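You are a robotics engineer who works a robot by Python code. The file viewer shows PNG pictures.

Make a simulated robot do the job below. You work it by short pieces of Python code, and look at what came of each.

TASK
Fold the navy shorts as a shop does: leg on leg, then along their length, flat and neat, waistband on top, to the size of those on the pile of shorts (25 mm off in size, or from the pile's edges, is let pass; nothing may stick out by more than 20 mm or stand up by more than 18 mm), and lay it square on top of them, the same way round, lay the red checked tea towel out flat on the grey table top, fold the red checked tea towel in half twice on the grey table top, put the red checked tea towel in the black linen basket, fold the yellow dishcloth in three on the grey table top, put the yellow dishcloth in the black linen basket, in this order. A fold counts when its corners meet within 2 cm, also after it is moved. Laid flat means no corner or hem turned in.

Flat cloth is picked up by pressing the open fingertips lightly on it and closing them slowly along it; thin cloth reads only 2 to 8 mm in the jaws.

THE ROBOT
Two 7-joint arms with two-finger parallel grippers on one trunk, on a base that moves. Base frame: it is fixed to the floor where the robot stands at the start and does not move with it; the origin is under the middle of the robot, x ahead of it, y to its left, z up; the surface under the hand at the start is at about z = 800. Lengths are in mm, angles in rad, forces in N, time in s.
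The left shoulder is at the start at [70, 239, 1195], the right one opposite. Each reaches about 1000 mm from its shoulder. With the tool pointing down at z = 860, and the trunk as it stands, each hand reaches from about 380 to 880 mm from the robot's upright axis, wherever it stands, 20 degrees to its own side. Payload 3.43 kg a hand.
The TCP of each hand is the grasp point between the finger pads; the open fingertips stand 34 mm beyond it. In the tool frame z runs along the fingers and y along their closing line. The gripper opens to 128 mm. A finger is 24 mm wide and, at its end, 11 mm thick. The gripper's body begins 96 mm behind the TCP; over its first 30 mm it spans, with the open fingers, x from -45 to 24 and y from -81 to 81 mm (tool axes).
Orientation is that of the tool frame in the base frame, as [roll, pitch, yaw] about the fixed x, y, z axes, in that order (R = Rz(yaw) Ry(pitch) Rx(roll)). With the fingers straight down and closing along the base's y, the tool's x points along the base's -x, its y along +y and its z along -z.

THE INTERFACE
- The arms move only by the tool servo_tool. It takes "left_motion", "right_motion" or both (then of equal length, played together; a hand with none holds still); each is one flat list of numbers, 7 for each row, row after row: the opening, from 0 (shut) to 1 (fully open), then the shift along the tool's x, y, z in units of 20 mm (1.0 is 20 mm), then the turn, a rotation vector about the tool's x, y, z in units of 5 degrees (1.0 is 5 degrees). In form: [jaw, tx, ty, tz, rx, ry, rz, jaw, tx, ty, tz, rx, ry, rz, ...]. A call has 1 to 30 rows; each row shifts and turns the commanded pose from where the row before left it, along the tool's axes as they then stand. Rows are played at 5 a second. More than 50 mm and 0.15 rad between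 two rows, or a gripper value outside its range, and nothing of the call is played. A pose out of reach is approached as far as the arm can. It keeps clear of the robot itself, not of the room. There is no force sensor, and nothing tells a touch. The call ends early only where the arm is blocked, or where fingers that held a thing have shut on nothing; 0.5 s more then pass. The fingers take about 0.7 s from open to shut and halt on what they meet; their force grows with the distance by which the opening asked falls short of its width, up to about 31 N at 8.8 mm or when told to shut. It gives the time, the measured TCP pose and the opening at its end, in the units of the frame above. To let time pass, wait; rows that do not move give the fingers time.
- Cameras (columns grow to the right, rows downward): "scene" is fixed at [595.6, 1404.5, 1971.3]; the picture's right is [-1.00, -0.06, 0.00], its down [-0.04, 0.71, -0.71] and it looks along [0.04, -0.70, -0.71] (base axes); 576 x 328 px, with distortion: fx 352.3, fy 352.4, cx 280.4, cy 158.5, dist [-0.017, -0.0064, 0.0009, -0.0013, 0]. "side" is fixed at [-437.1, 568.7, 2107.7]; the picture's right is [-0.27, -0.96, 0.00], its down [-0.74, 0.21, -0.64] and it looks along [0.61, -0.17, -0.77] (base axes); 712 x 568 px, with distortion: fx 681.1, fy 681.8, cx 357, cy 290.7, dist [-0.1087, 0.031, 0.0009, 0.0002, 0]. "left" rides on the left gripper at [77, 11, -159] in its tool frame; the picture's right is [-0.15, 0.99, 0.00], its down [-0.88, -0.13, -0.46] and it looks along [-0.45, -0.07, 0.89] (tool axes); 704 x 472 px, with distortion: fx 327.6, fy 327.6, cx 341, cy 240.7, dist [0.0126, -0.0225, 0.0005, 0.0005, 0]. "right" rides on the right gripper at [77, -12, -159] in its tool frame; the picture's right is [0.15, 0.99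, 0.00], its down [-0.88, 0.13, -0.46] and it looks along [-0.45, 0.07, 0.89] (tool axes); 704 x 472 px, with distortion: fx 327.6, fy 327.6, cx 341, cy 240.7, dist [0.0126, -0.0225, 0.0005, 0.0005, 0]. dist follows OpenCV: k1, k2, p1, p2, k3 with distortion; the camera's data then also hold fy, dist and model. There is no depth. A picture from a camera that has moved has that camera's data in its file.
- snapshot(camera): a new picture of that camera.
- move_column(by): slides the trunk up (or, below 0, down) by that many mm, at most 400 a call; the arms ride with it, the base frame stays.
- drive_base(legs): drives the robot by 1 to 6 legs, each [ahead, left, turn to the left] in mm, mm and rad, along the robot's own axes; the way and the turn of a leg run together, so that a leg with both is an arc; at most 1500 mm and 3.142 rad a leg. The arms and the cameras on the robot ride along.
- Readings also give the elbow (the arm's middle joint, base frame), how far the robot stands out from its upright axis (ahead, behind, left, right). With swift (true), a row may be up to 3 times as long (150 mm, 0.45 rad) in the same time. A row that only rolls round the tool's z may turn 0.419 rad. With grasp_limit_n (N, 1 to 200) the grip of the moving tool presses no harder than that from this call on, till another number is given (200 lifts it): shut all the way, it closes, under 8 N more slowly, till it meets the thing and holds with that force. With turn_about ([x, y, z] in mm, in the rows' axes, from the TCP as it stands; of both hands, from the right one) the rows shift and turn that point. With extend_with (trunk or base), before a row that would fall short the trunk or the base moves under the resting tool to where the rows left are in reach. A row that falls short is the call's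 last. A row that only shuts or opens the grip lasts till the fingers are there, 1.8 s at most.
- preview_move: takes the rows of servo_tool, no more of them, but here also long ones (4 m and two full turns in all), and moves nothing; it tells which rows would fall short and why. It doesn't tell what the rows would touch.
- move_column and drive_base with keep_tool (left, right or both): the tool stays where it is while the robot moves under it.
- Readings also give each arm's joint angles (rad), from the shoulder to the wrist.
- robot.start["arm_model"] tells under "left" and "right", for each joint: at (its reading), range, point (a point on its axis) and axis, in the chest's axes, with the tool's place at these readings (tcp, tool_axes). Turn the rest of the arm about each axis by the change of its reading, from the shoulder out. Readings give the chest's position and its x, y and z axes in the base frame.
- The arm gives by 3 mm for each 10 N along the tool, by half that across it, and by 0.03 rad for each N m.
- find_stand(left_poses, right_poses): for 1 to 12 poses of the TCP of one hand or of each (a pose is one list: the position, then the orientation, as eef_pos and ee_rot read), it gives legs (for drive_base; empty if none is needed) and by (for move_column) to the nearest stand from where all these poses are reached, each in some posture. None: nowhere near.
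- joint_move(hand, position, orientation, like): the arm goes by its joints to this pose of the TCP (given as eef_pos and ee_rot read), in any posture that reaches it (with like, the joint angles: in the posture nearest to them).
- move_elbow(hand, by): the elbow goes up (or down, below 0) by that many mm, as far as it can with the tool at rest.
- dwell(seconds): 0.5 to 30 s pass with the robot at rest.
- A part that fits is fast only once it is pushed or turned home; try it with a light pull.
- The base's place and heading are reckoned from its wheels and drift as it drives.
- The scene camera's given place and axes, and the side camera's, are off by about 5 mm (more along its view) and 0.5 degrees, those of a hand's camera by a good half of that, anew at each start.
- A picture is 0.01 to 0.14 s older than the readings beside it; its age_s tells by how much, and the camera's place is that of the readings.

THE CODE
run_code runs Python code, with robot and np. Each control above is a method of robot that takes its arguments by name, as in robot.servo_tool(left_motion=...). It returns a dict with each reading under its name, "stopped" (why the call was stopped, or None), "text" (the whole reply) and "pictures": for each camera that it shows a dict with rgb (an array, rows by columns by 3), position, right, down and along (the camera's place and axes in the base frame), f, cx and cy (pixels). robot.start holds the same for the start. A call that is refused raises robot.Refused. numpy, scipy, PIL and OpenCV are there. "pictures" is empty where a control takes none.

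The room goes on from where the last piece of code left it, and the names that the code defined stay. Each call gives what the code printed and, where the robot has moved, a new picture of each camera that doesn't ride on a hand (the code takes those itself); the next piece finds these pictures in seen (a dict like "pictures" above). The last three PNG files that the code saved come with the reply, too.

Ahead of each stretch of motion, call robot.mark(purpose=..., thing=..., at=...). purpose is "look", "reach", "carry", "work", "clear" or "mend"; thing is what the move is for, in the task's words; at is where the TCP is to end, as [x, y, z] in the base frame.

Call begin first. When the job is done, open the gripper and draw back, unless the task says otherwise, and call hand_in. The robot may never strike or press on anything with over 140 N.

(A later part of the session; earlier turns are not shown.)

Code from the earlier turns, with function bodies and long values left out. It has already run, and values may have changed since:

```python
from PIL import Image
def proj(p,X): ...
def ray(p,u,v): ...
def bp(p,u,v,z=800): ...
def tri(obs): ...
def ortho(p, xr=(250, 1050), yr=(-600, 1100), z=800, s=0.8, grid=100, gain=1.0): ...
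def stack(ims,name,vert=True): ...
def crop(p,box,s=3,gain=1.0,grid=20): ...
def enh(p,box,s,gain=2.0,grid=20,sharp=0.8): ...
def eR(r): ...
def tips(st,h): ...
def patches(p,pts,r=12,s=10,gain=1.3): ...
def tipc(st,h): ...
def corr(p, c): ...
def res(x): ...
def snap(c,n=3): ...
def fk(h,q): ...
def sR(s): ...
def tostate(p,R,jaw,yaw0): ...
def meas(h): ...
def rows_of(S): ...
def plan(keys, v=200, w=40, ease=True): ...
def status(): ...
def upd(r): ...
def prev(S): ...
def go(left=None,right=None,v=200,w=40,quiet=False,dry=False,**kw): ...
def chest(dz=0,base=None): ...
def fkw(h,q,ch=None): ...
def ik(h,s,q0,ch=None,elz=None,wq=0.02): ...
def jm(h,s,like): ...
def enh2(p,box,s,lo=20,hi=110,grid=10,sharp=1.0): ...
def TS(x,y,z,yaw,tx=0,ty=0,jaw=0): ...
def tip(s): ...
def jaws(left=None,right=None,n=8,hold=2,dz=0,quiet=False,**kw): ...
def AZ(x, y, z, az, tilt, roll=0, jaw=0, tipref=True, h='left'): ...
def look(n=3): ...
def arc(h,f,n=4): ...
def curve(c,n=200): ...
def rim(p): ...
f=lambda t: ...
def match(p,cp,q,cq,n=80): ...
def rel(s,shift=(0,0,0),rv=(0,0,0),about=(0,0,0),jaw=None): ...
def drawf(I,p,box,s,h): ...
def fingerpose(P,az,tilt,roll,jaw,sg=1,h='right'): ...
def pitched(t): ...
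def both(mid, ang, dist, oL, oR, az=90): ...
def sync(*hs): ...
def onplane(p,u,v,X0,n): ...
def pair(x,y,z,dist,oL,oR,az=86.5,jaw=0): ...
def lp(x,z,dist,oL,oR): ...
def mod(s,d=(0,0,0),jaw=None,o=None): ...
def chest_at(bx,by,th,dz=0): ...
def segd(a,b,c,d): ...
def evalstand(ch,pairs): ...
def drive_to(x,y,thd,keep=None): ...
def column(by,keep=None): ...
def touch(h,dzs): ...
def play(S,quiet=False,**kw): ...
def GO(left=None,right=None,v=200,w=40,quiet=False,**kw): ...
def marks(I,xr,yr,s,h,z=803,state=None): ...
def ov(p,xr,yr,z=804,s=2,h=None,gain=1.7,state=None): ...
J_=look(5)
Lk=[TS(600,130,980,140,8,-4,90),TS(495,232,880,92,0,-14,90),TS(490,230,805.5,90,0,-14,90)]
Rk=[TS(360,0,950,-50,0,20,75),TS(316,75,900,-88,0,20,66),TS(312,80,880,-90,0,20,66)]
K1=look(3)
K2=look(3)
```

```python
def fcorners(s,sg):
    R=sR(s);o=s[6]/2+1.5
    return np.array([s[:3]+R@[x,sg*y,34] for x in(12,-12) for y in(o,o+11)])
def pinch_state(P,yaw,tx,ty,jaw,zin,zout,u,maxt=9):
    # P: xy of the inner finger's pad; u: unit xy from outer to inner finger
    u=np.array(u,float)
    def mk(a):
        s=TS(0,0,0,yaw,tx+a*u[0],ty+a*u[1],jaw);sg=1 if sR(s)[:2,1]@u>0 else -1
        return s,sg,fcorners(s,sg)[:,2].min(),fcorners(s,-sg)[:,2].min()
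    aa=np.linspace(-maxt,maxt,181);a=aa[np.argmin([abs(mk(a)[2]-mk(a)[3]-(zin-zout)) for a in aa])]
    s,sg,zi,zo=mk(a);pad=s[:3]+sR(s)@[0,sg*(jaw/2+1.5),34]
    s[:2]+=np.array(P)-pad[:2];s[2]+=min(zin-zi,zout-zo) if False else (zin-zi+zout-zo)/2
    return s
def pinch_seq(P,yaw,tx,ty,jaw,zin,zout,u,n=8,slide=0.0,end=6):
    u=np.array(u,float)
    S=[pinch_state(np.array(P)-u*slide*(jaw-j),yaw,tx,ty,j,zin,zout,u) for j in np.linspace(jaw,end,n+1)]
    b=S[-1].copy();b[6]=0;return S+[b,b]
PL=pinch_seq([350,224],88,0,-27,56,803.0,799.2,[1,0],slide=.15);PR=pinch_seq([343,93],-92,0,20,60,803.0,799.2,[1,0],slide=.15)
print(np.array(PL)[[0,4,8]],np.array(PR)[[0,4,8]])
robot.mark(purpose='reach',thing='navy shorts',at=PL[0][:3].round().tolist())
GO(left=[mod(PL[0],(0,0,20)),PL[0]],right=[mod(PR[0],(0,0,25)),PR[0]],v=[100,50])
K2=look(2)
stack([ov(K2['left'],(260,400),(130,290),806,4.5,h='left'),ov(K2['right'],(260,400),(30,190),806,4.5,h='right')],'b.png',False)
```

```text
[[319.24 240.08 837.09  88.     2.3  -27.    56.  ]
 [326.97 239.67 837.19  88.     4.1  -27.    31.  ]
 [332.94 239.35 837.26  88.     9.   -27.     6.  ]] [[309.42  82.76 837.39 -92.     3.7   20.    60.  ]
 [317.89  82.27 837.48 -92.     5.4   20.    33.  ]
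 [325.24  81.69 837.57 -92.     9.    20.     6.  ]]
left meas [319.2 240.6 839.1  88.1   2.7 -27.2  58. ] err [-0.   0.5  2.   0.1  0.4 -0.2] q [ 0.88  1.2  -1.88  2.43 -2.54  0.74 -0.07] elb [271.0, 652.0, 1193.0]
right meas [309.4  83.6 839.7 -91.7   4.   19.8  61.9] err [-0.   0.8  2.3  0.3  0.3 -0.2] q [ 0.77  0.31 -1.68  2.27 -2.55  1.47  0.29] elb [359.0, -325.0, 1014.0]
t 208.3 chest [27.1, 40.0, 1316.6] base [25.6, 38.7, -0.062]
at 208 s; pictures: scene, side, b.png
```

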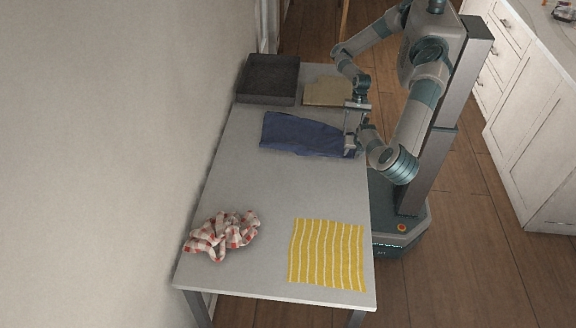

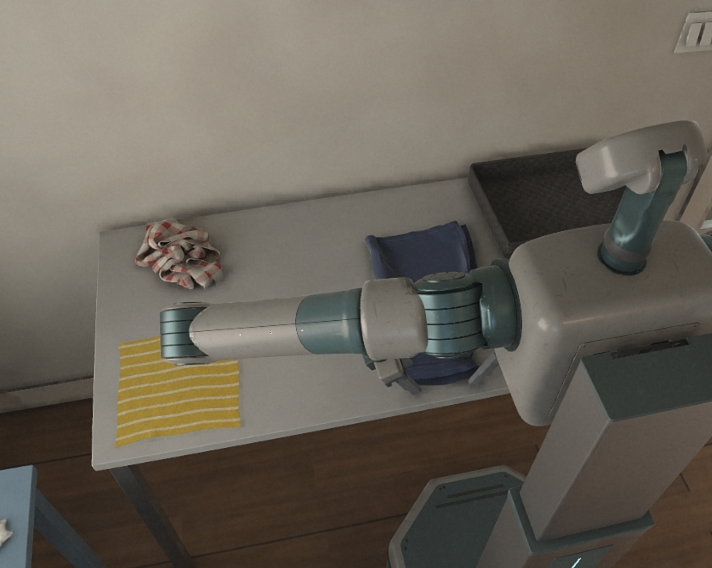

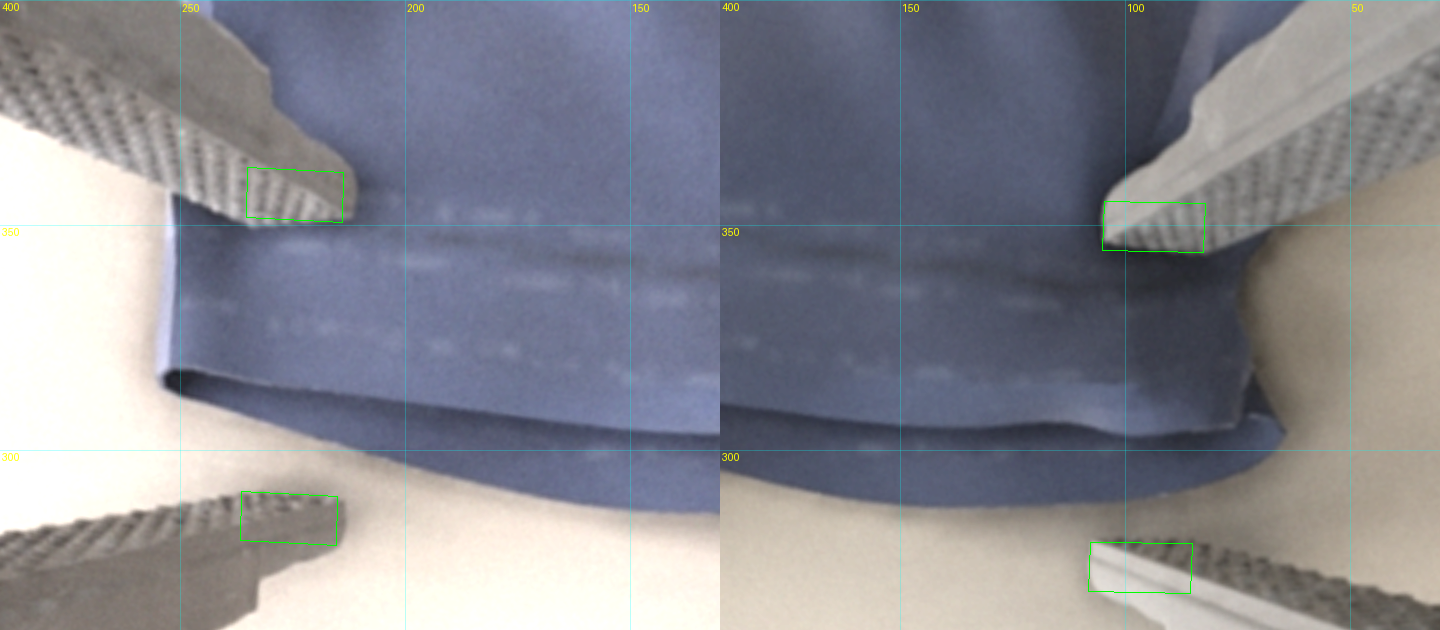

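```python
import inspect
status()
print(np.round(PL,1)); print(np.round(PR,1))
```

```text
left meas [319.2 240.6 839.1  88.1   2.7 -27.2  58. ] err [-0.   0.5  2.   0.1  0.4 -0.2] q [ 0.88  1.2  -1.88  2.43 -2.54  0.74 -0.07] elb [271.0, 652.0, 1193.0]
right meas [309.4  83.6 839.7 -91.7   4.   19.8  61.9] err [-0.   0.8  2.3  0.3  0.3 -0.2] q [ 0.77  0.31 -1.68  2.27 -2.55  1.47  0.29] elb [359.0, -325.0, 1014.0]
t 208.3 chest [27.1, 40.0, 1316.6] base [25.6, 38.7, -0.062]
[[319.2 240.1 837.1  88.    2.3 -27.   56. ]
 [321.3 240.  837.1  88.    2.6 -27.   49.8]
 [323.2 239.9 837.1  88.    3.  -27.   43.5]
 [325.1 239.8 837.2  88.    3.5 -27.   37.2]
 [327.  239.7 837.2  88.    4.1 -27.   31. ]
 [328.7 239.6 837.2  88.    4.9 -27.   24.8]
 [330.3 239.5 837.2  88.    6.  -27.   18.5]
 [331.5 239.4 837.3  88.    7.7 -27.   12.2]
 [332.9 239.3 837.3  88.    9.  -27.    6. ]
 [332.9 239.3 837.3  88.    9.  -27.    0. ]
 [332.9 239.3 837.3  88.    9.  -27.    0. ]]
[[309.4  82.8 837.4 -92.    3.7  20.   60. ]
 [311.6  82.6 837.4 -92.    4.   20.   53.2]
 [313.7  82.5 837.4 -92.    4.4  20.   46.5]
 [315.9  82.4 837.4 -92.    4.8  20.   39.8]
 [317.9  82.3 837.5 -92.    5.4  20.   33. ]
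 [319.8  82.1 837.5 -92.    6.2  20.   26.2]
 [321.5  82.  837.5 -92.    7.4  20.   19.5]
 [322.9  81.9 837.6 -92.    9.   20.   12.8]
 [325.2  81.7 837.6 -92.    9.   20.    6. ]
 [325.2  81.7 837.6 -92.    9.   20.    0. ]
 [325.2  81.7 837.6 -92.    9.   20.    0. ]]
at 208 s; pictures: none, as the robot has not moved
```

```python
robot.mark(purpose="reach",thing="navy shorts",at=[333,239,837])
play({'left':np.array(PL),'right':np.array(PR)})
P=look()
stack([Image.fromarray(P['left']['rgb']),Image.fromarray(P['right']['rgb'])],'a.png')
stack([enh2(P['left'],(220,200,480,420),3,10,140,20),enh2(P['right'],(220,200,480,420),3,10,140,20)],'b.png',False)
```

```text
left meas [332.1 238.9 840.   87.9   9.  -27.6   9.4] err [-0.8 -0.4  2.7 -0.1 -0.  -0.6] q [ 0.8   1.21 -1.82  2.44 -2.73  0.75  0.01] elb [260.0, 654.0, 1185.0]
right meas [324.3  82.7 840.3 -91.8   9.1  20.    6.8] err [-0.9  1.   2.7  0.2  0.1  0. ] q [ 0.77  0.31 -1.7   2.27 -2.65  1.48  0.3 ] elb [358.0, -326.0, 1013.1]
t 210.9 chest [26.8, 39.7, 1316.3] base [25.6, 38.7, -0.063]
at 211 s; pictures: scene, side, a.png, b.png
```

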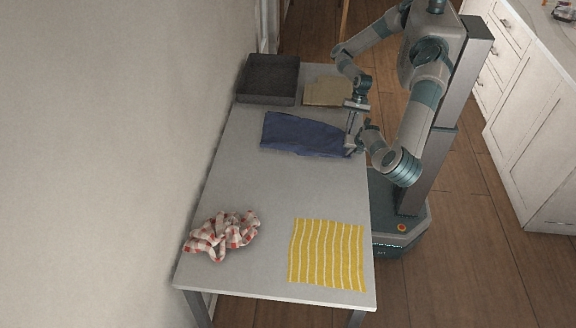

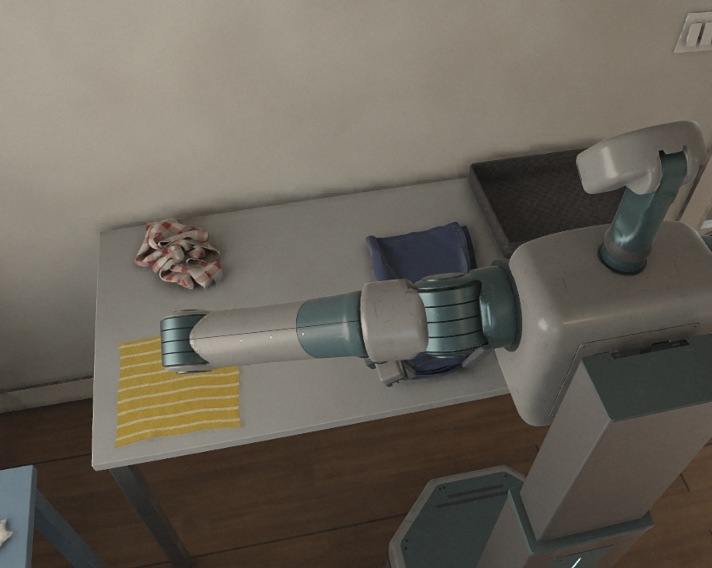

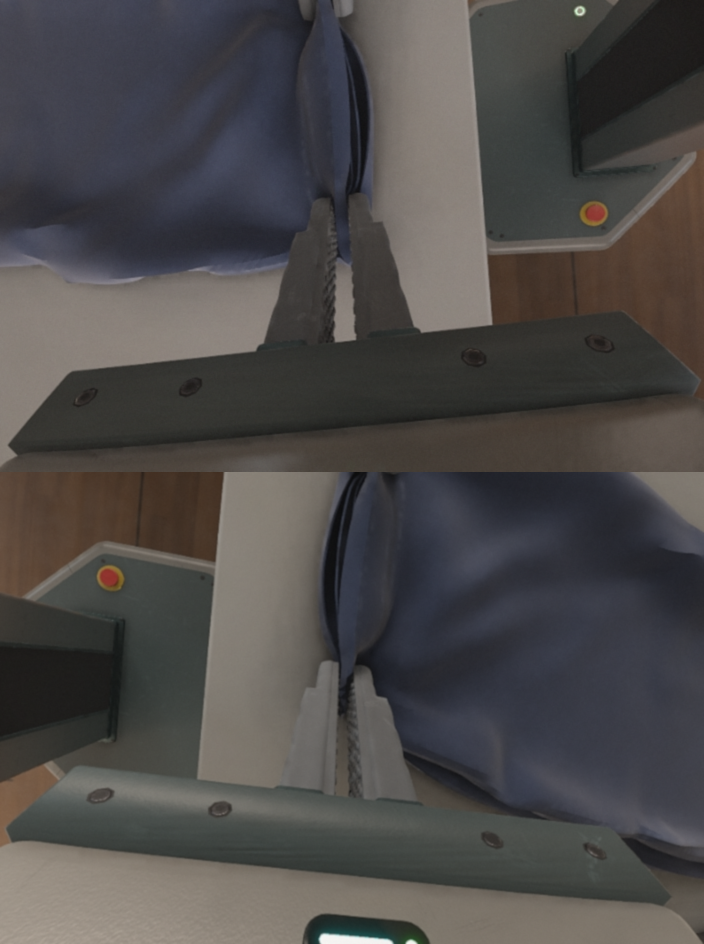

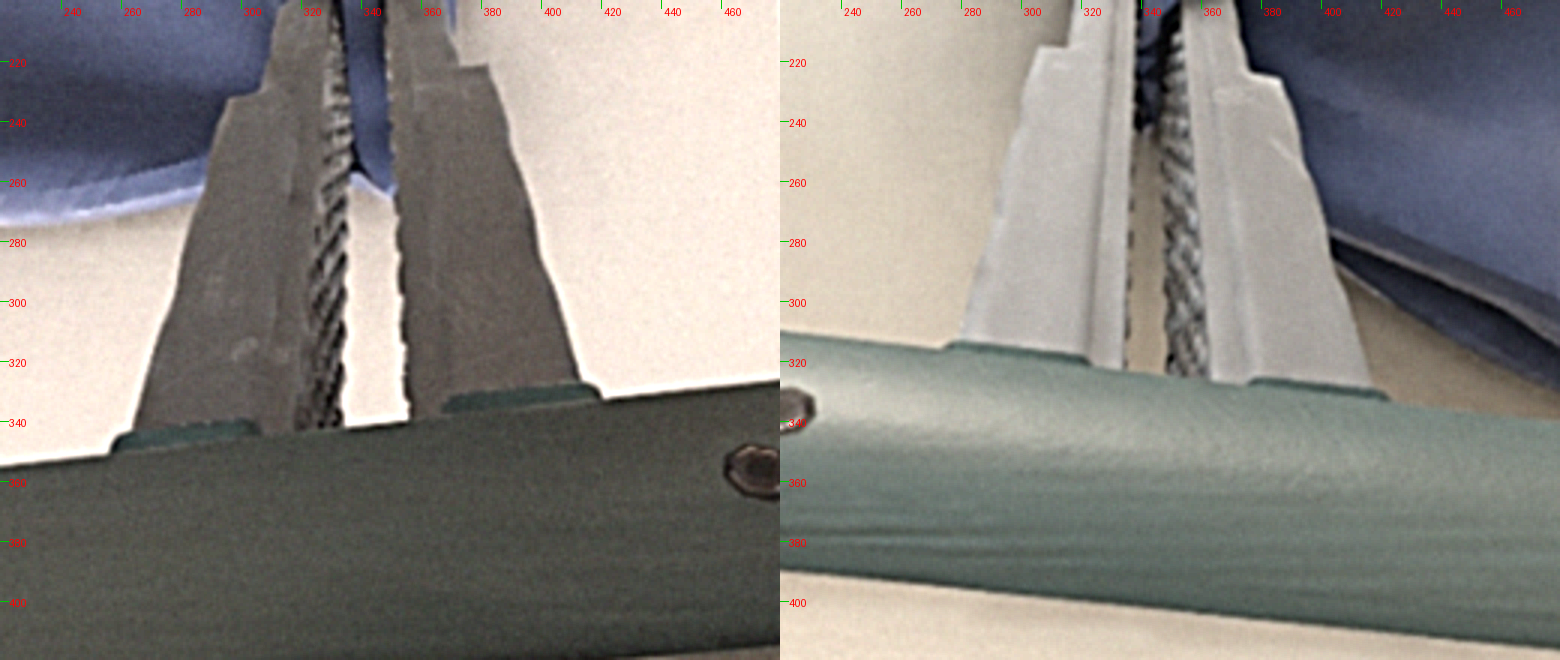

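```python
stack([enh2(P['left'],(270,0,420,280),4,10,120,20,0.6),enh2(P['right'],(280,0,430,280),4,10,120,20,0.6)],'b.png',False)
print(tip(meas('left')),tip(meas('right')))
```

```text
[337.2  223.21 810.27] [329.56  94.29 808.77]
at 211 s; pictures: b.png
```

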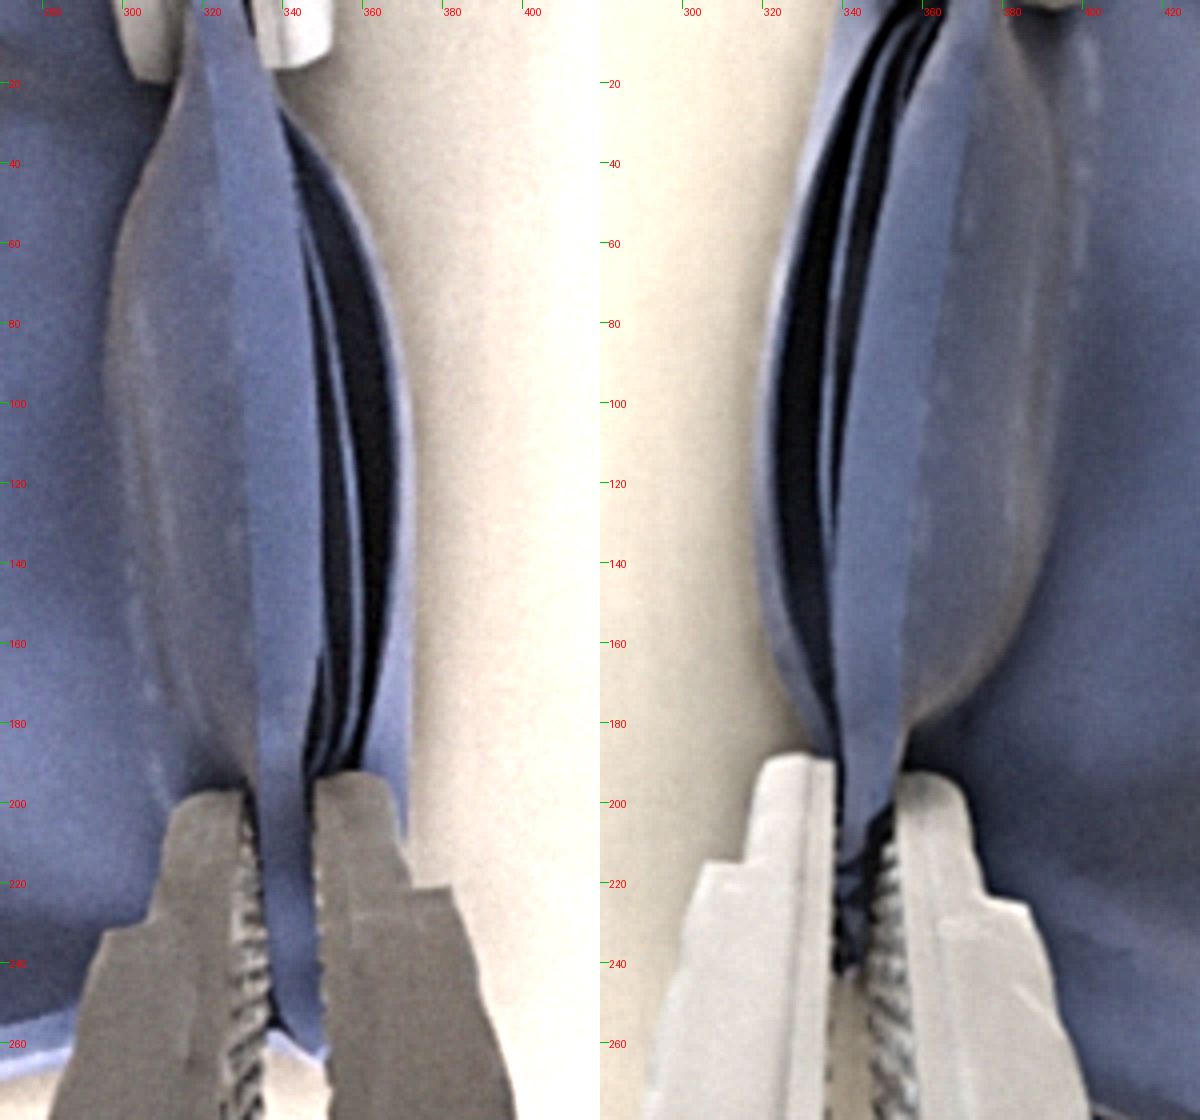

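```python
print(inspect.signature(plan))
def arc(th,f,tx,dy):
    out=[]
    for h,R,y0,y1,ty,yaw in(('left',241,223.5,218,-27,88),('right',248,94,86,20,-92)):
        a=np.radians(th);out.append(TS(579-R*f*np.cos(a),y0+(y1-y0)*dy,809+R*f*np.sin(a),yaw,tx,ty,0))
    return out
K=[arc(12,.995,11,.05),arc(30,.98,12,.15),arc(50,.965,8,.3),arc(70,.95,4,.4),arc(90,.94,0,.5),arc(110,.94,0,.6),arc(130,.95,0,.75),arc(150,.965,4,.9),arc(165,.98,8,1),arc(175,.99,10,1)]
for k in K: print(np.round(tip(k[0])),np.round(tip(k[1])))
go(left=[k[0] for k in K],right=[k[1] for k in K],v=160,dry=True)
```

```text
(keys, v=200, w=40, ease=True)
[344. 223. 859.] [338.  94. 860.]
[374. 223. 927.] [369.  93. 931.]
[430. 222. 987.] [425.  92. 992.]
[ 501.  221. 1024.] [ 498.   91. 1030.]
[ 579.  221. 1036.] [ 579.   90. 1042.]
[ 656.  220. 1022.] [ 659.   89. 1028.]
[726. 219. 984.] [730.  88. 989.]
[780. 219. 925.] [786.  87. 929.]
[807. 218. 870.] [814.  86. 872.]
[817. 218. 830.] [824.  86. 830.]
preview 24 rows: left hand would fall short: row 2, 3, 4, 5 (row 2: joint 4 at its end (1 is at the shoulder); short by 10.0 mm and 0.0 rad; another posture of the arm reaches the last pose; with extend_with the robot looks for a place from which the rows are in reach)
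at 211 s; pictures: scene, side
```

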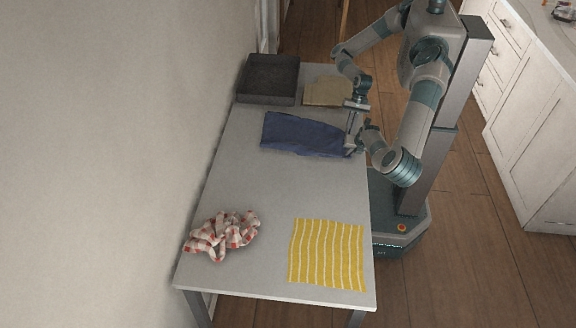

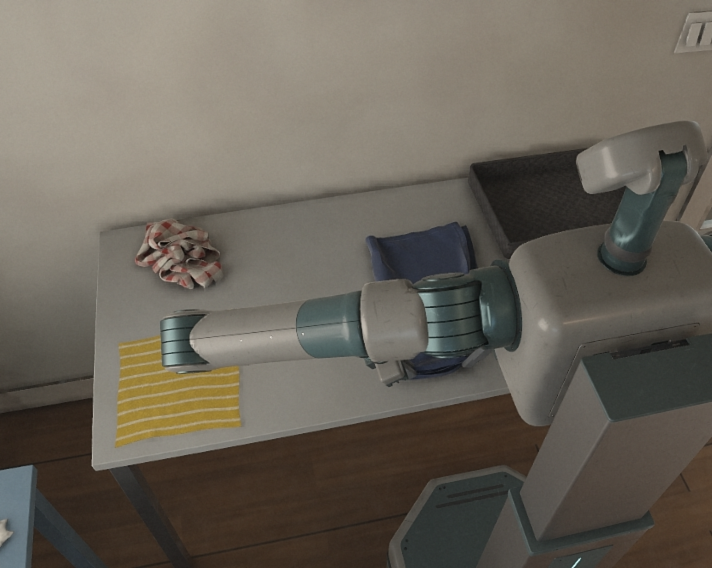

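```python
K=[arc(12,.99,3,.05),arc(30,.97,-1,.15),arc(50,.96,0,.3),arc(70,.95,0,.4),arc(90,.94,0,.5),arc(110,.94,0,.6),arc(130,.95,0,.75),arc(150,.965,4,.9),arc(165,.98,8,1),arc(175,.99,10,1)]
go(left=[k[0] for k in K],right=[k[1] for k in K],v=160,dry=True)
print(robot.mark.__doc__)
```

```text
preview 24 rows: every row is in reach
None
at 211 s; pictures: scene, side
```

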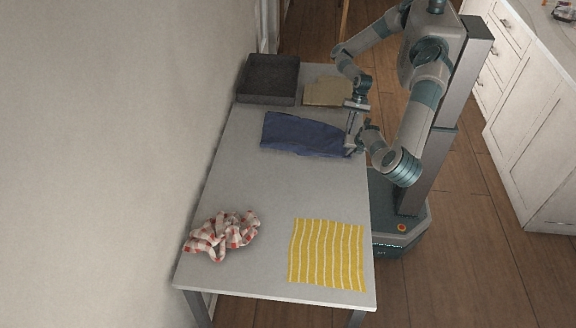

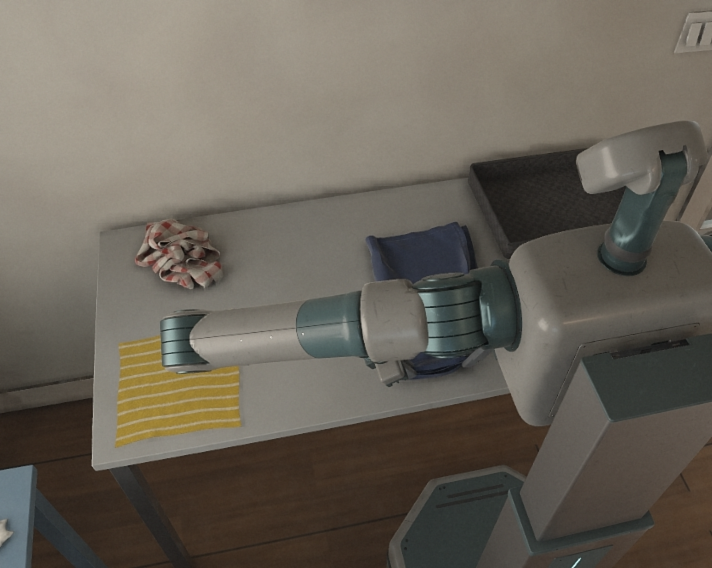

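```python
robot.mark(purpose="work",thing="navy shorts",at=[811,233,860])
GO(left=[k[0] for k in K[:3]],right=[k[1] for k in K[:3]],v=130)
P=look()
stack([Image.fromarray(P['left']['rgb']),Image.fromarray(P['right']['rgb'])],'a.png')
stack([enh(P['scene'],(240,70,400,190),6,1.6,20),enh(P['side'],(340,200,520,400),4,1.8,20)],'b.png')
```

```text
left meas [ 430.4  238.1 1015.3   87.9   -0.1  -27.4    8.6] err [ 0.1  0.8 -1.2 -0.1 -0.1 -0.4] q [ 1.42  1.24 -1.72  2.44 -1.68  0.96 -0.38] elb [304.0, 655.0, 1286.0]
right meas [ 426.    81.3 1023.1  -92.    -0.1   19.7    6.1] err [ 0.   1.3 -0.2  0.  -0.1 -0.3] q [ 1.13  0.28 -1.32  2.22 -1.92  1.57  0.22] elb [455.0, -320.0, 1143.0]
t 213.9 chest [29.7, 40.2, 1315.8] base [25.6, 38.7, -0.063]
at 214 s; pictures: scene, side, a.png, b.png
```

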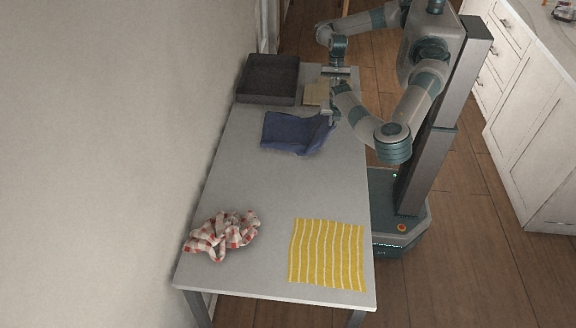

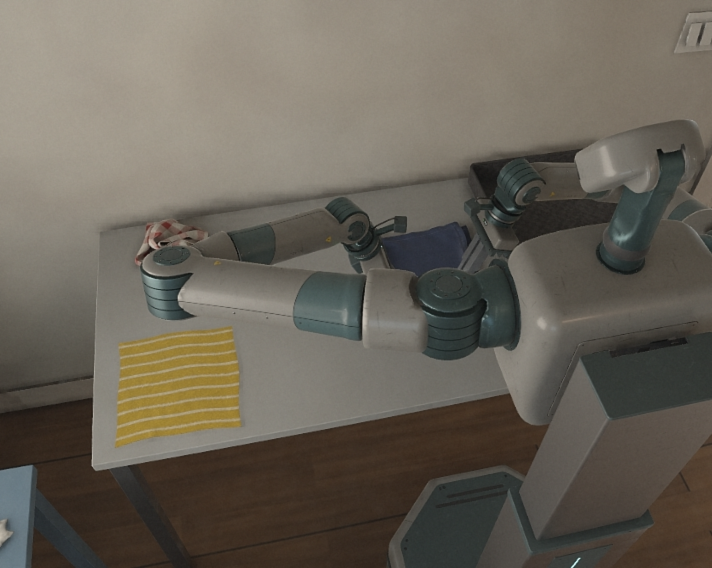

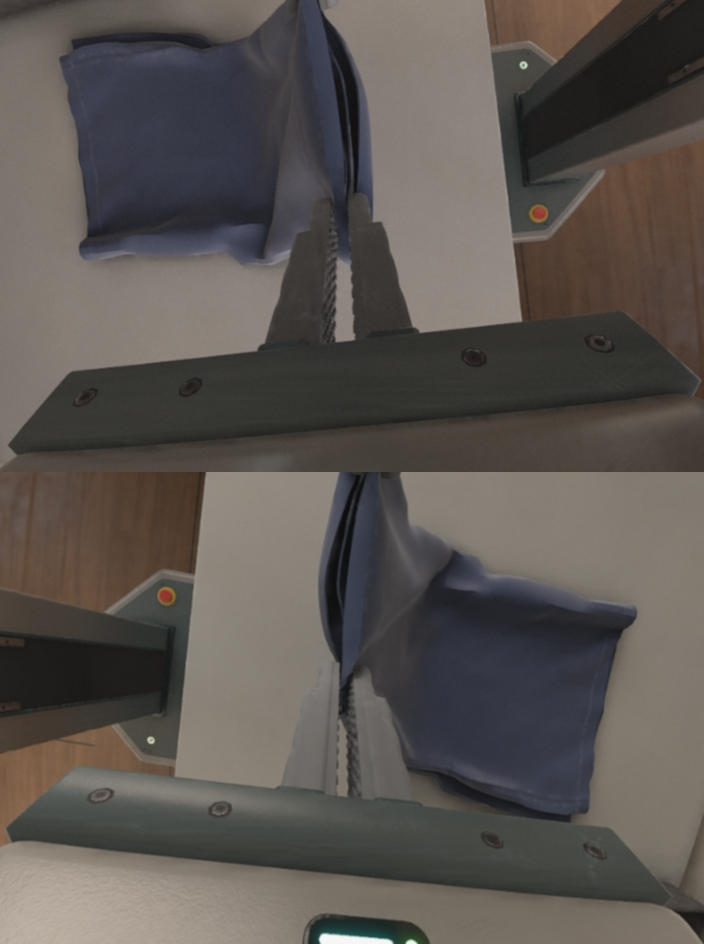

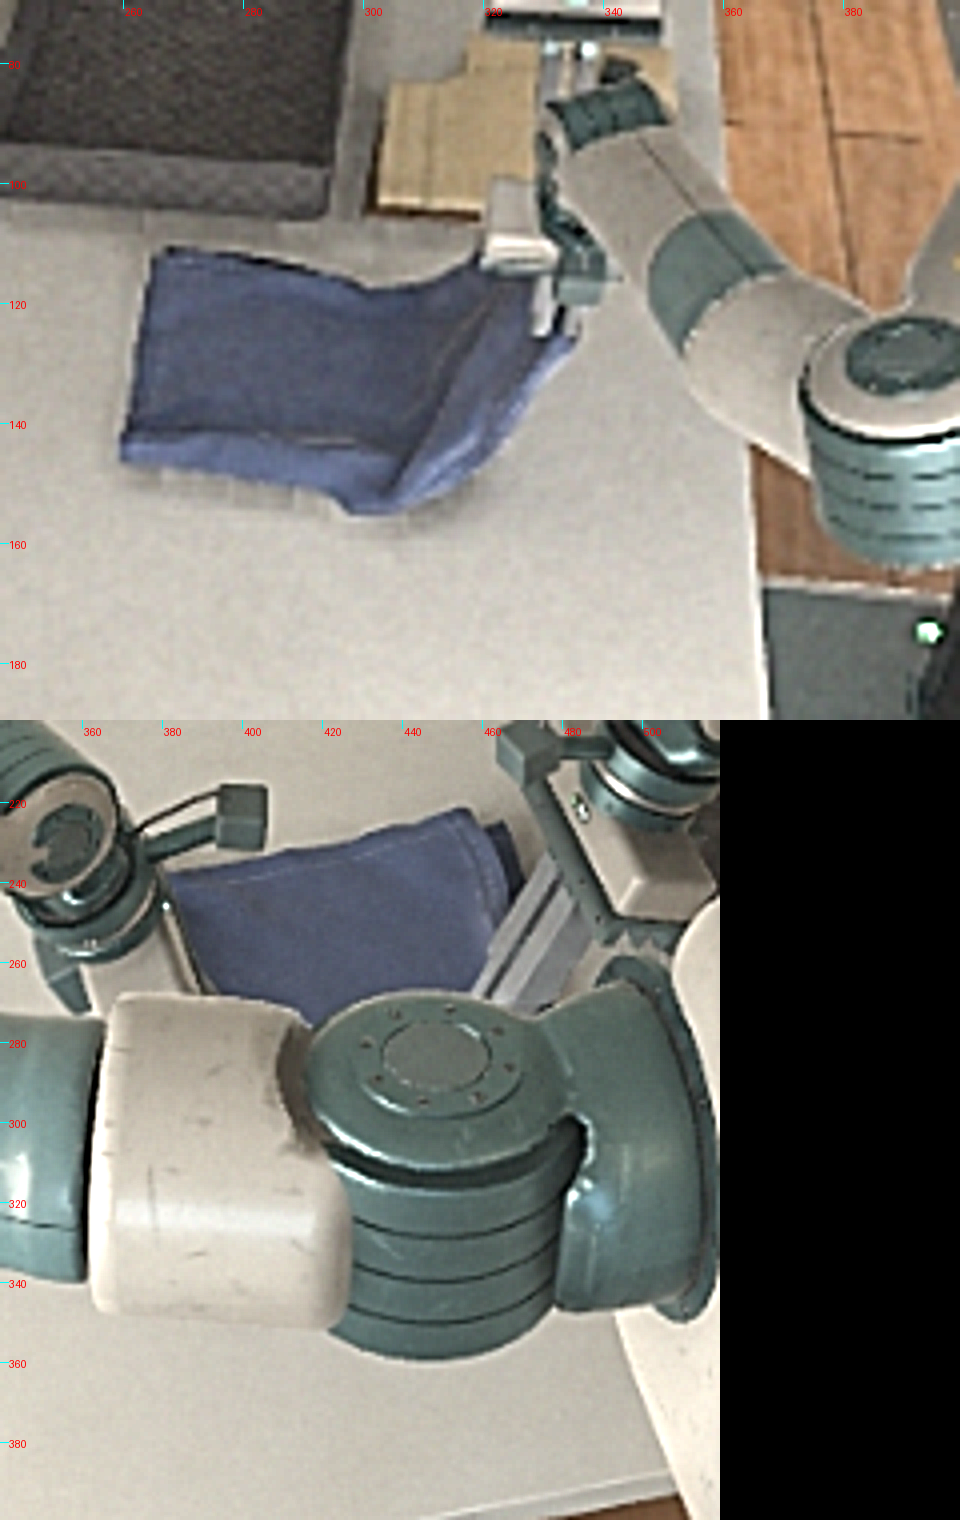

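```python
Pa=P
stack([ortho(P['left'],(450,850),(-150,320),806,2,50,1.7),ortho(P['right'],(450,850),(-150,320),806,2,50,1.7)],'a.png',False)
```

```text
at 214 s; pictures: a.png
```

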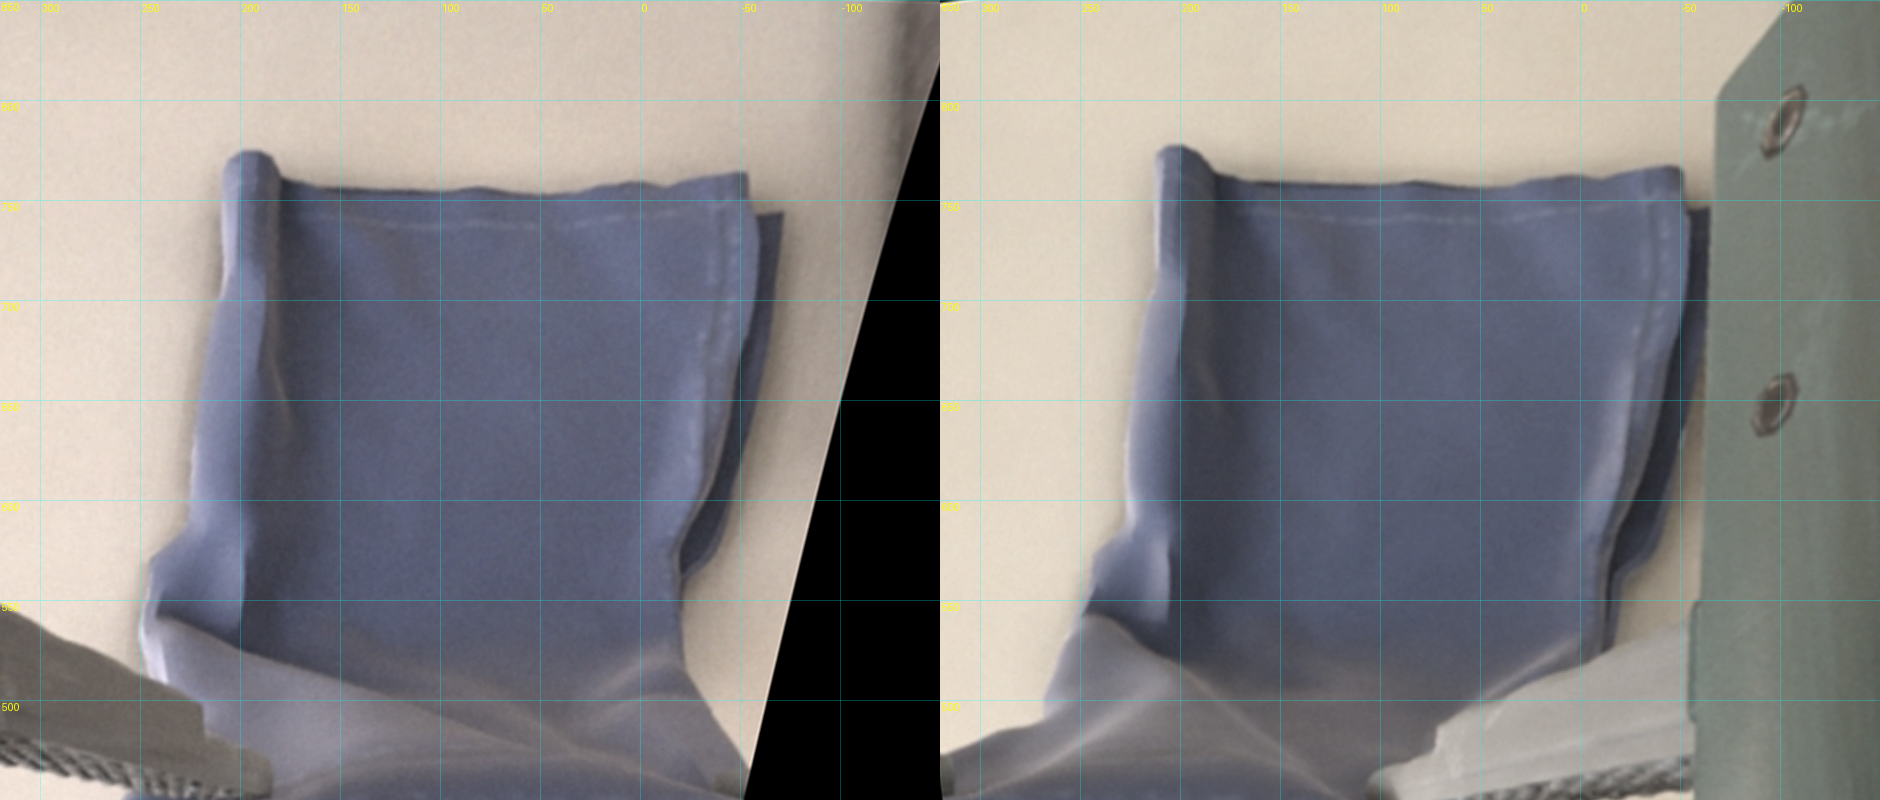

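```python
GO(left=[k[0] for k in K[3:9]],right=[k[1] for k in K[3:9]],v=150)
P=look()
stack([Image.fromarray(P['left']['rgb']),Image.fromarray(P['right']['rgb'])],'a.png')
stack([enh(P['scene'],(220,70,380,190),6,1.6,20),enh(P['side'],(340,170,520,340),5,1.8,20)],'b.png')
stack([ortho(P['left'],(500,900),(-150,320),815,2,50,1.7),ortho(P['right'],(500,900),(-150,320),815,2,50,1.7)],'c.png',False)
```

```text
left meas [803.  234.6 899.3  88.1   7.9 -27.3   8.6] err [ 0.4  1.2 -0.8  0.1 -0.1 -0.3] q [ 1.28  0.64 -1.59  1.09 -1.29  0.95 -1.25] elb [473.0, 479.0, 1209.0]
right meas [809.2  74.7 902.4 -92.    7.9  20.1   6.1] err [ 0.1  0.3 -1.1  0.  -0.1  0.1] q [ 1.21 -0.05 -1.27  0.67 -1.82  1.16 -0.97] elb [483.0, -178.0, 1174.0]
t 217.8 chest [32.0, 40.0, 1315.0] base [25.6, 38.7, -0.063]
at 218 s; pictures: scene, side, a.png, b.png, c.png
```

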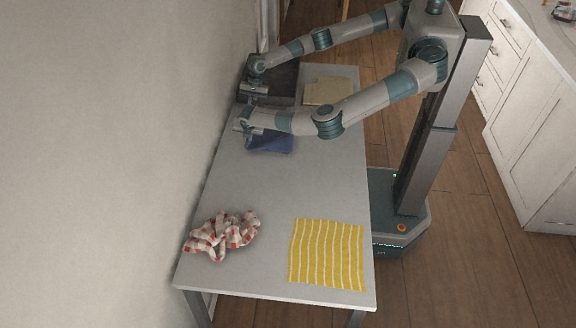

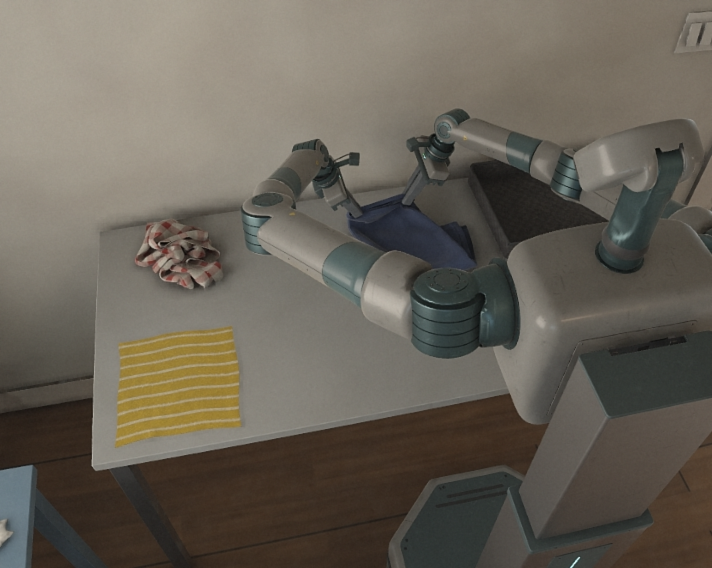

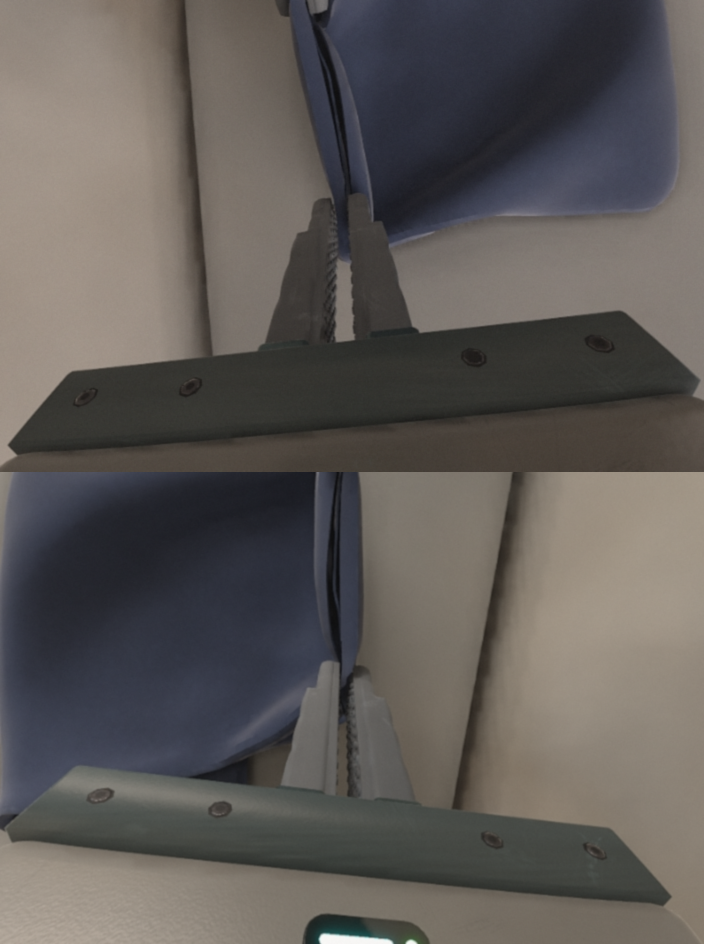

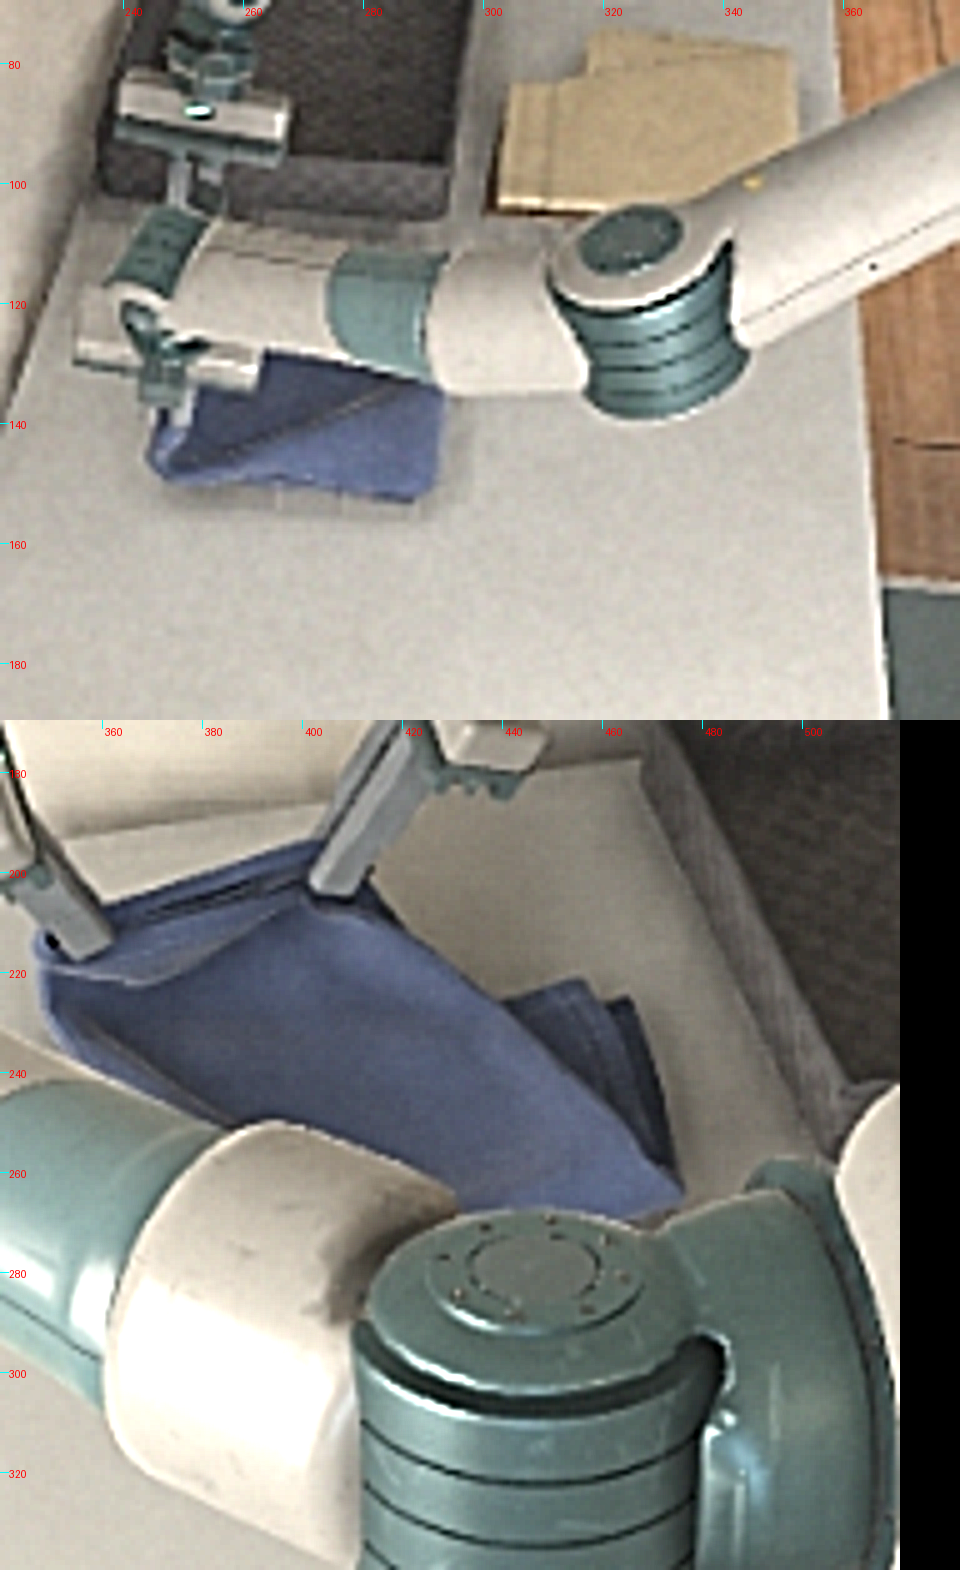

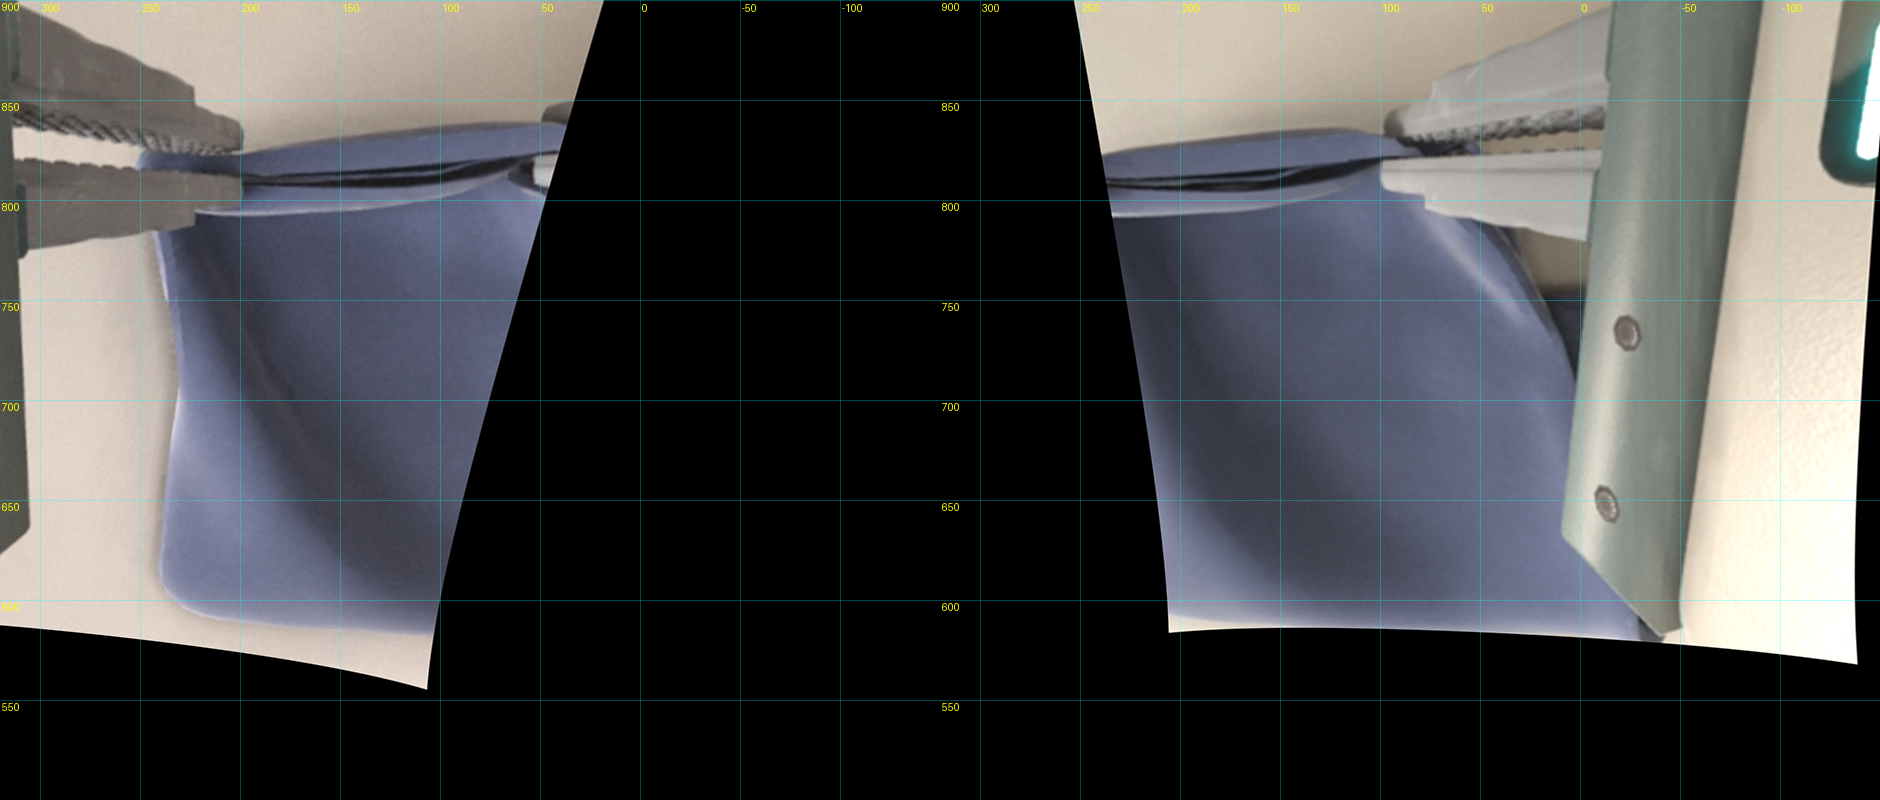

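```python
for nm,Q in(('before',Pa),('now',P)):
    pass
stack([ortho(Pa['side'],(500,900),(-150,320),806,2,50,1.9),ortho(P['side'],(500,900),(-150,320),806,2,50,1.9)],'a.png',False)
stack([ortho(Pa['scene'],(500,900),(-150,320),815,2,50,1.6),ortho(P['scene'],(500,900),(-150,320),815,2,50,1.6)],'b.png',False)
```

```text
at 218 s; pictures: a.png, b.png
```

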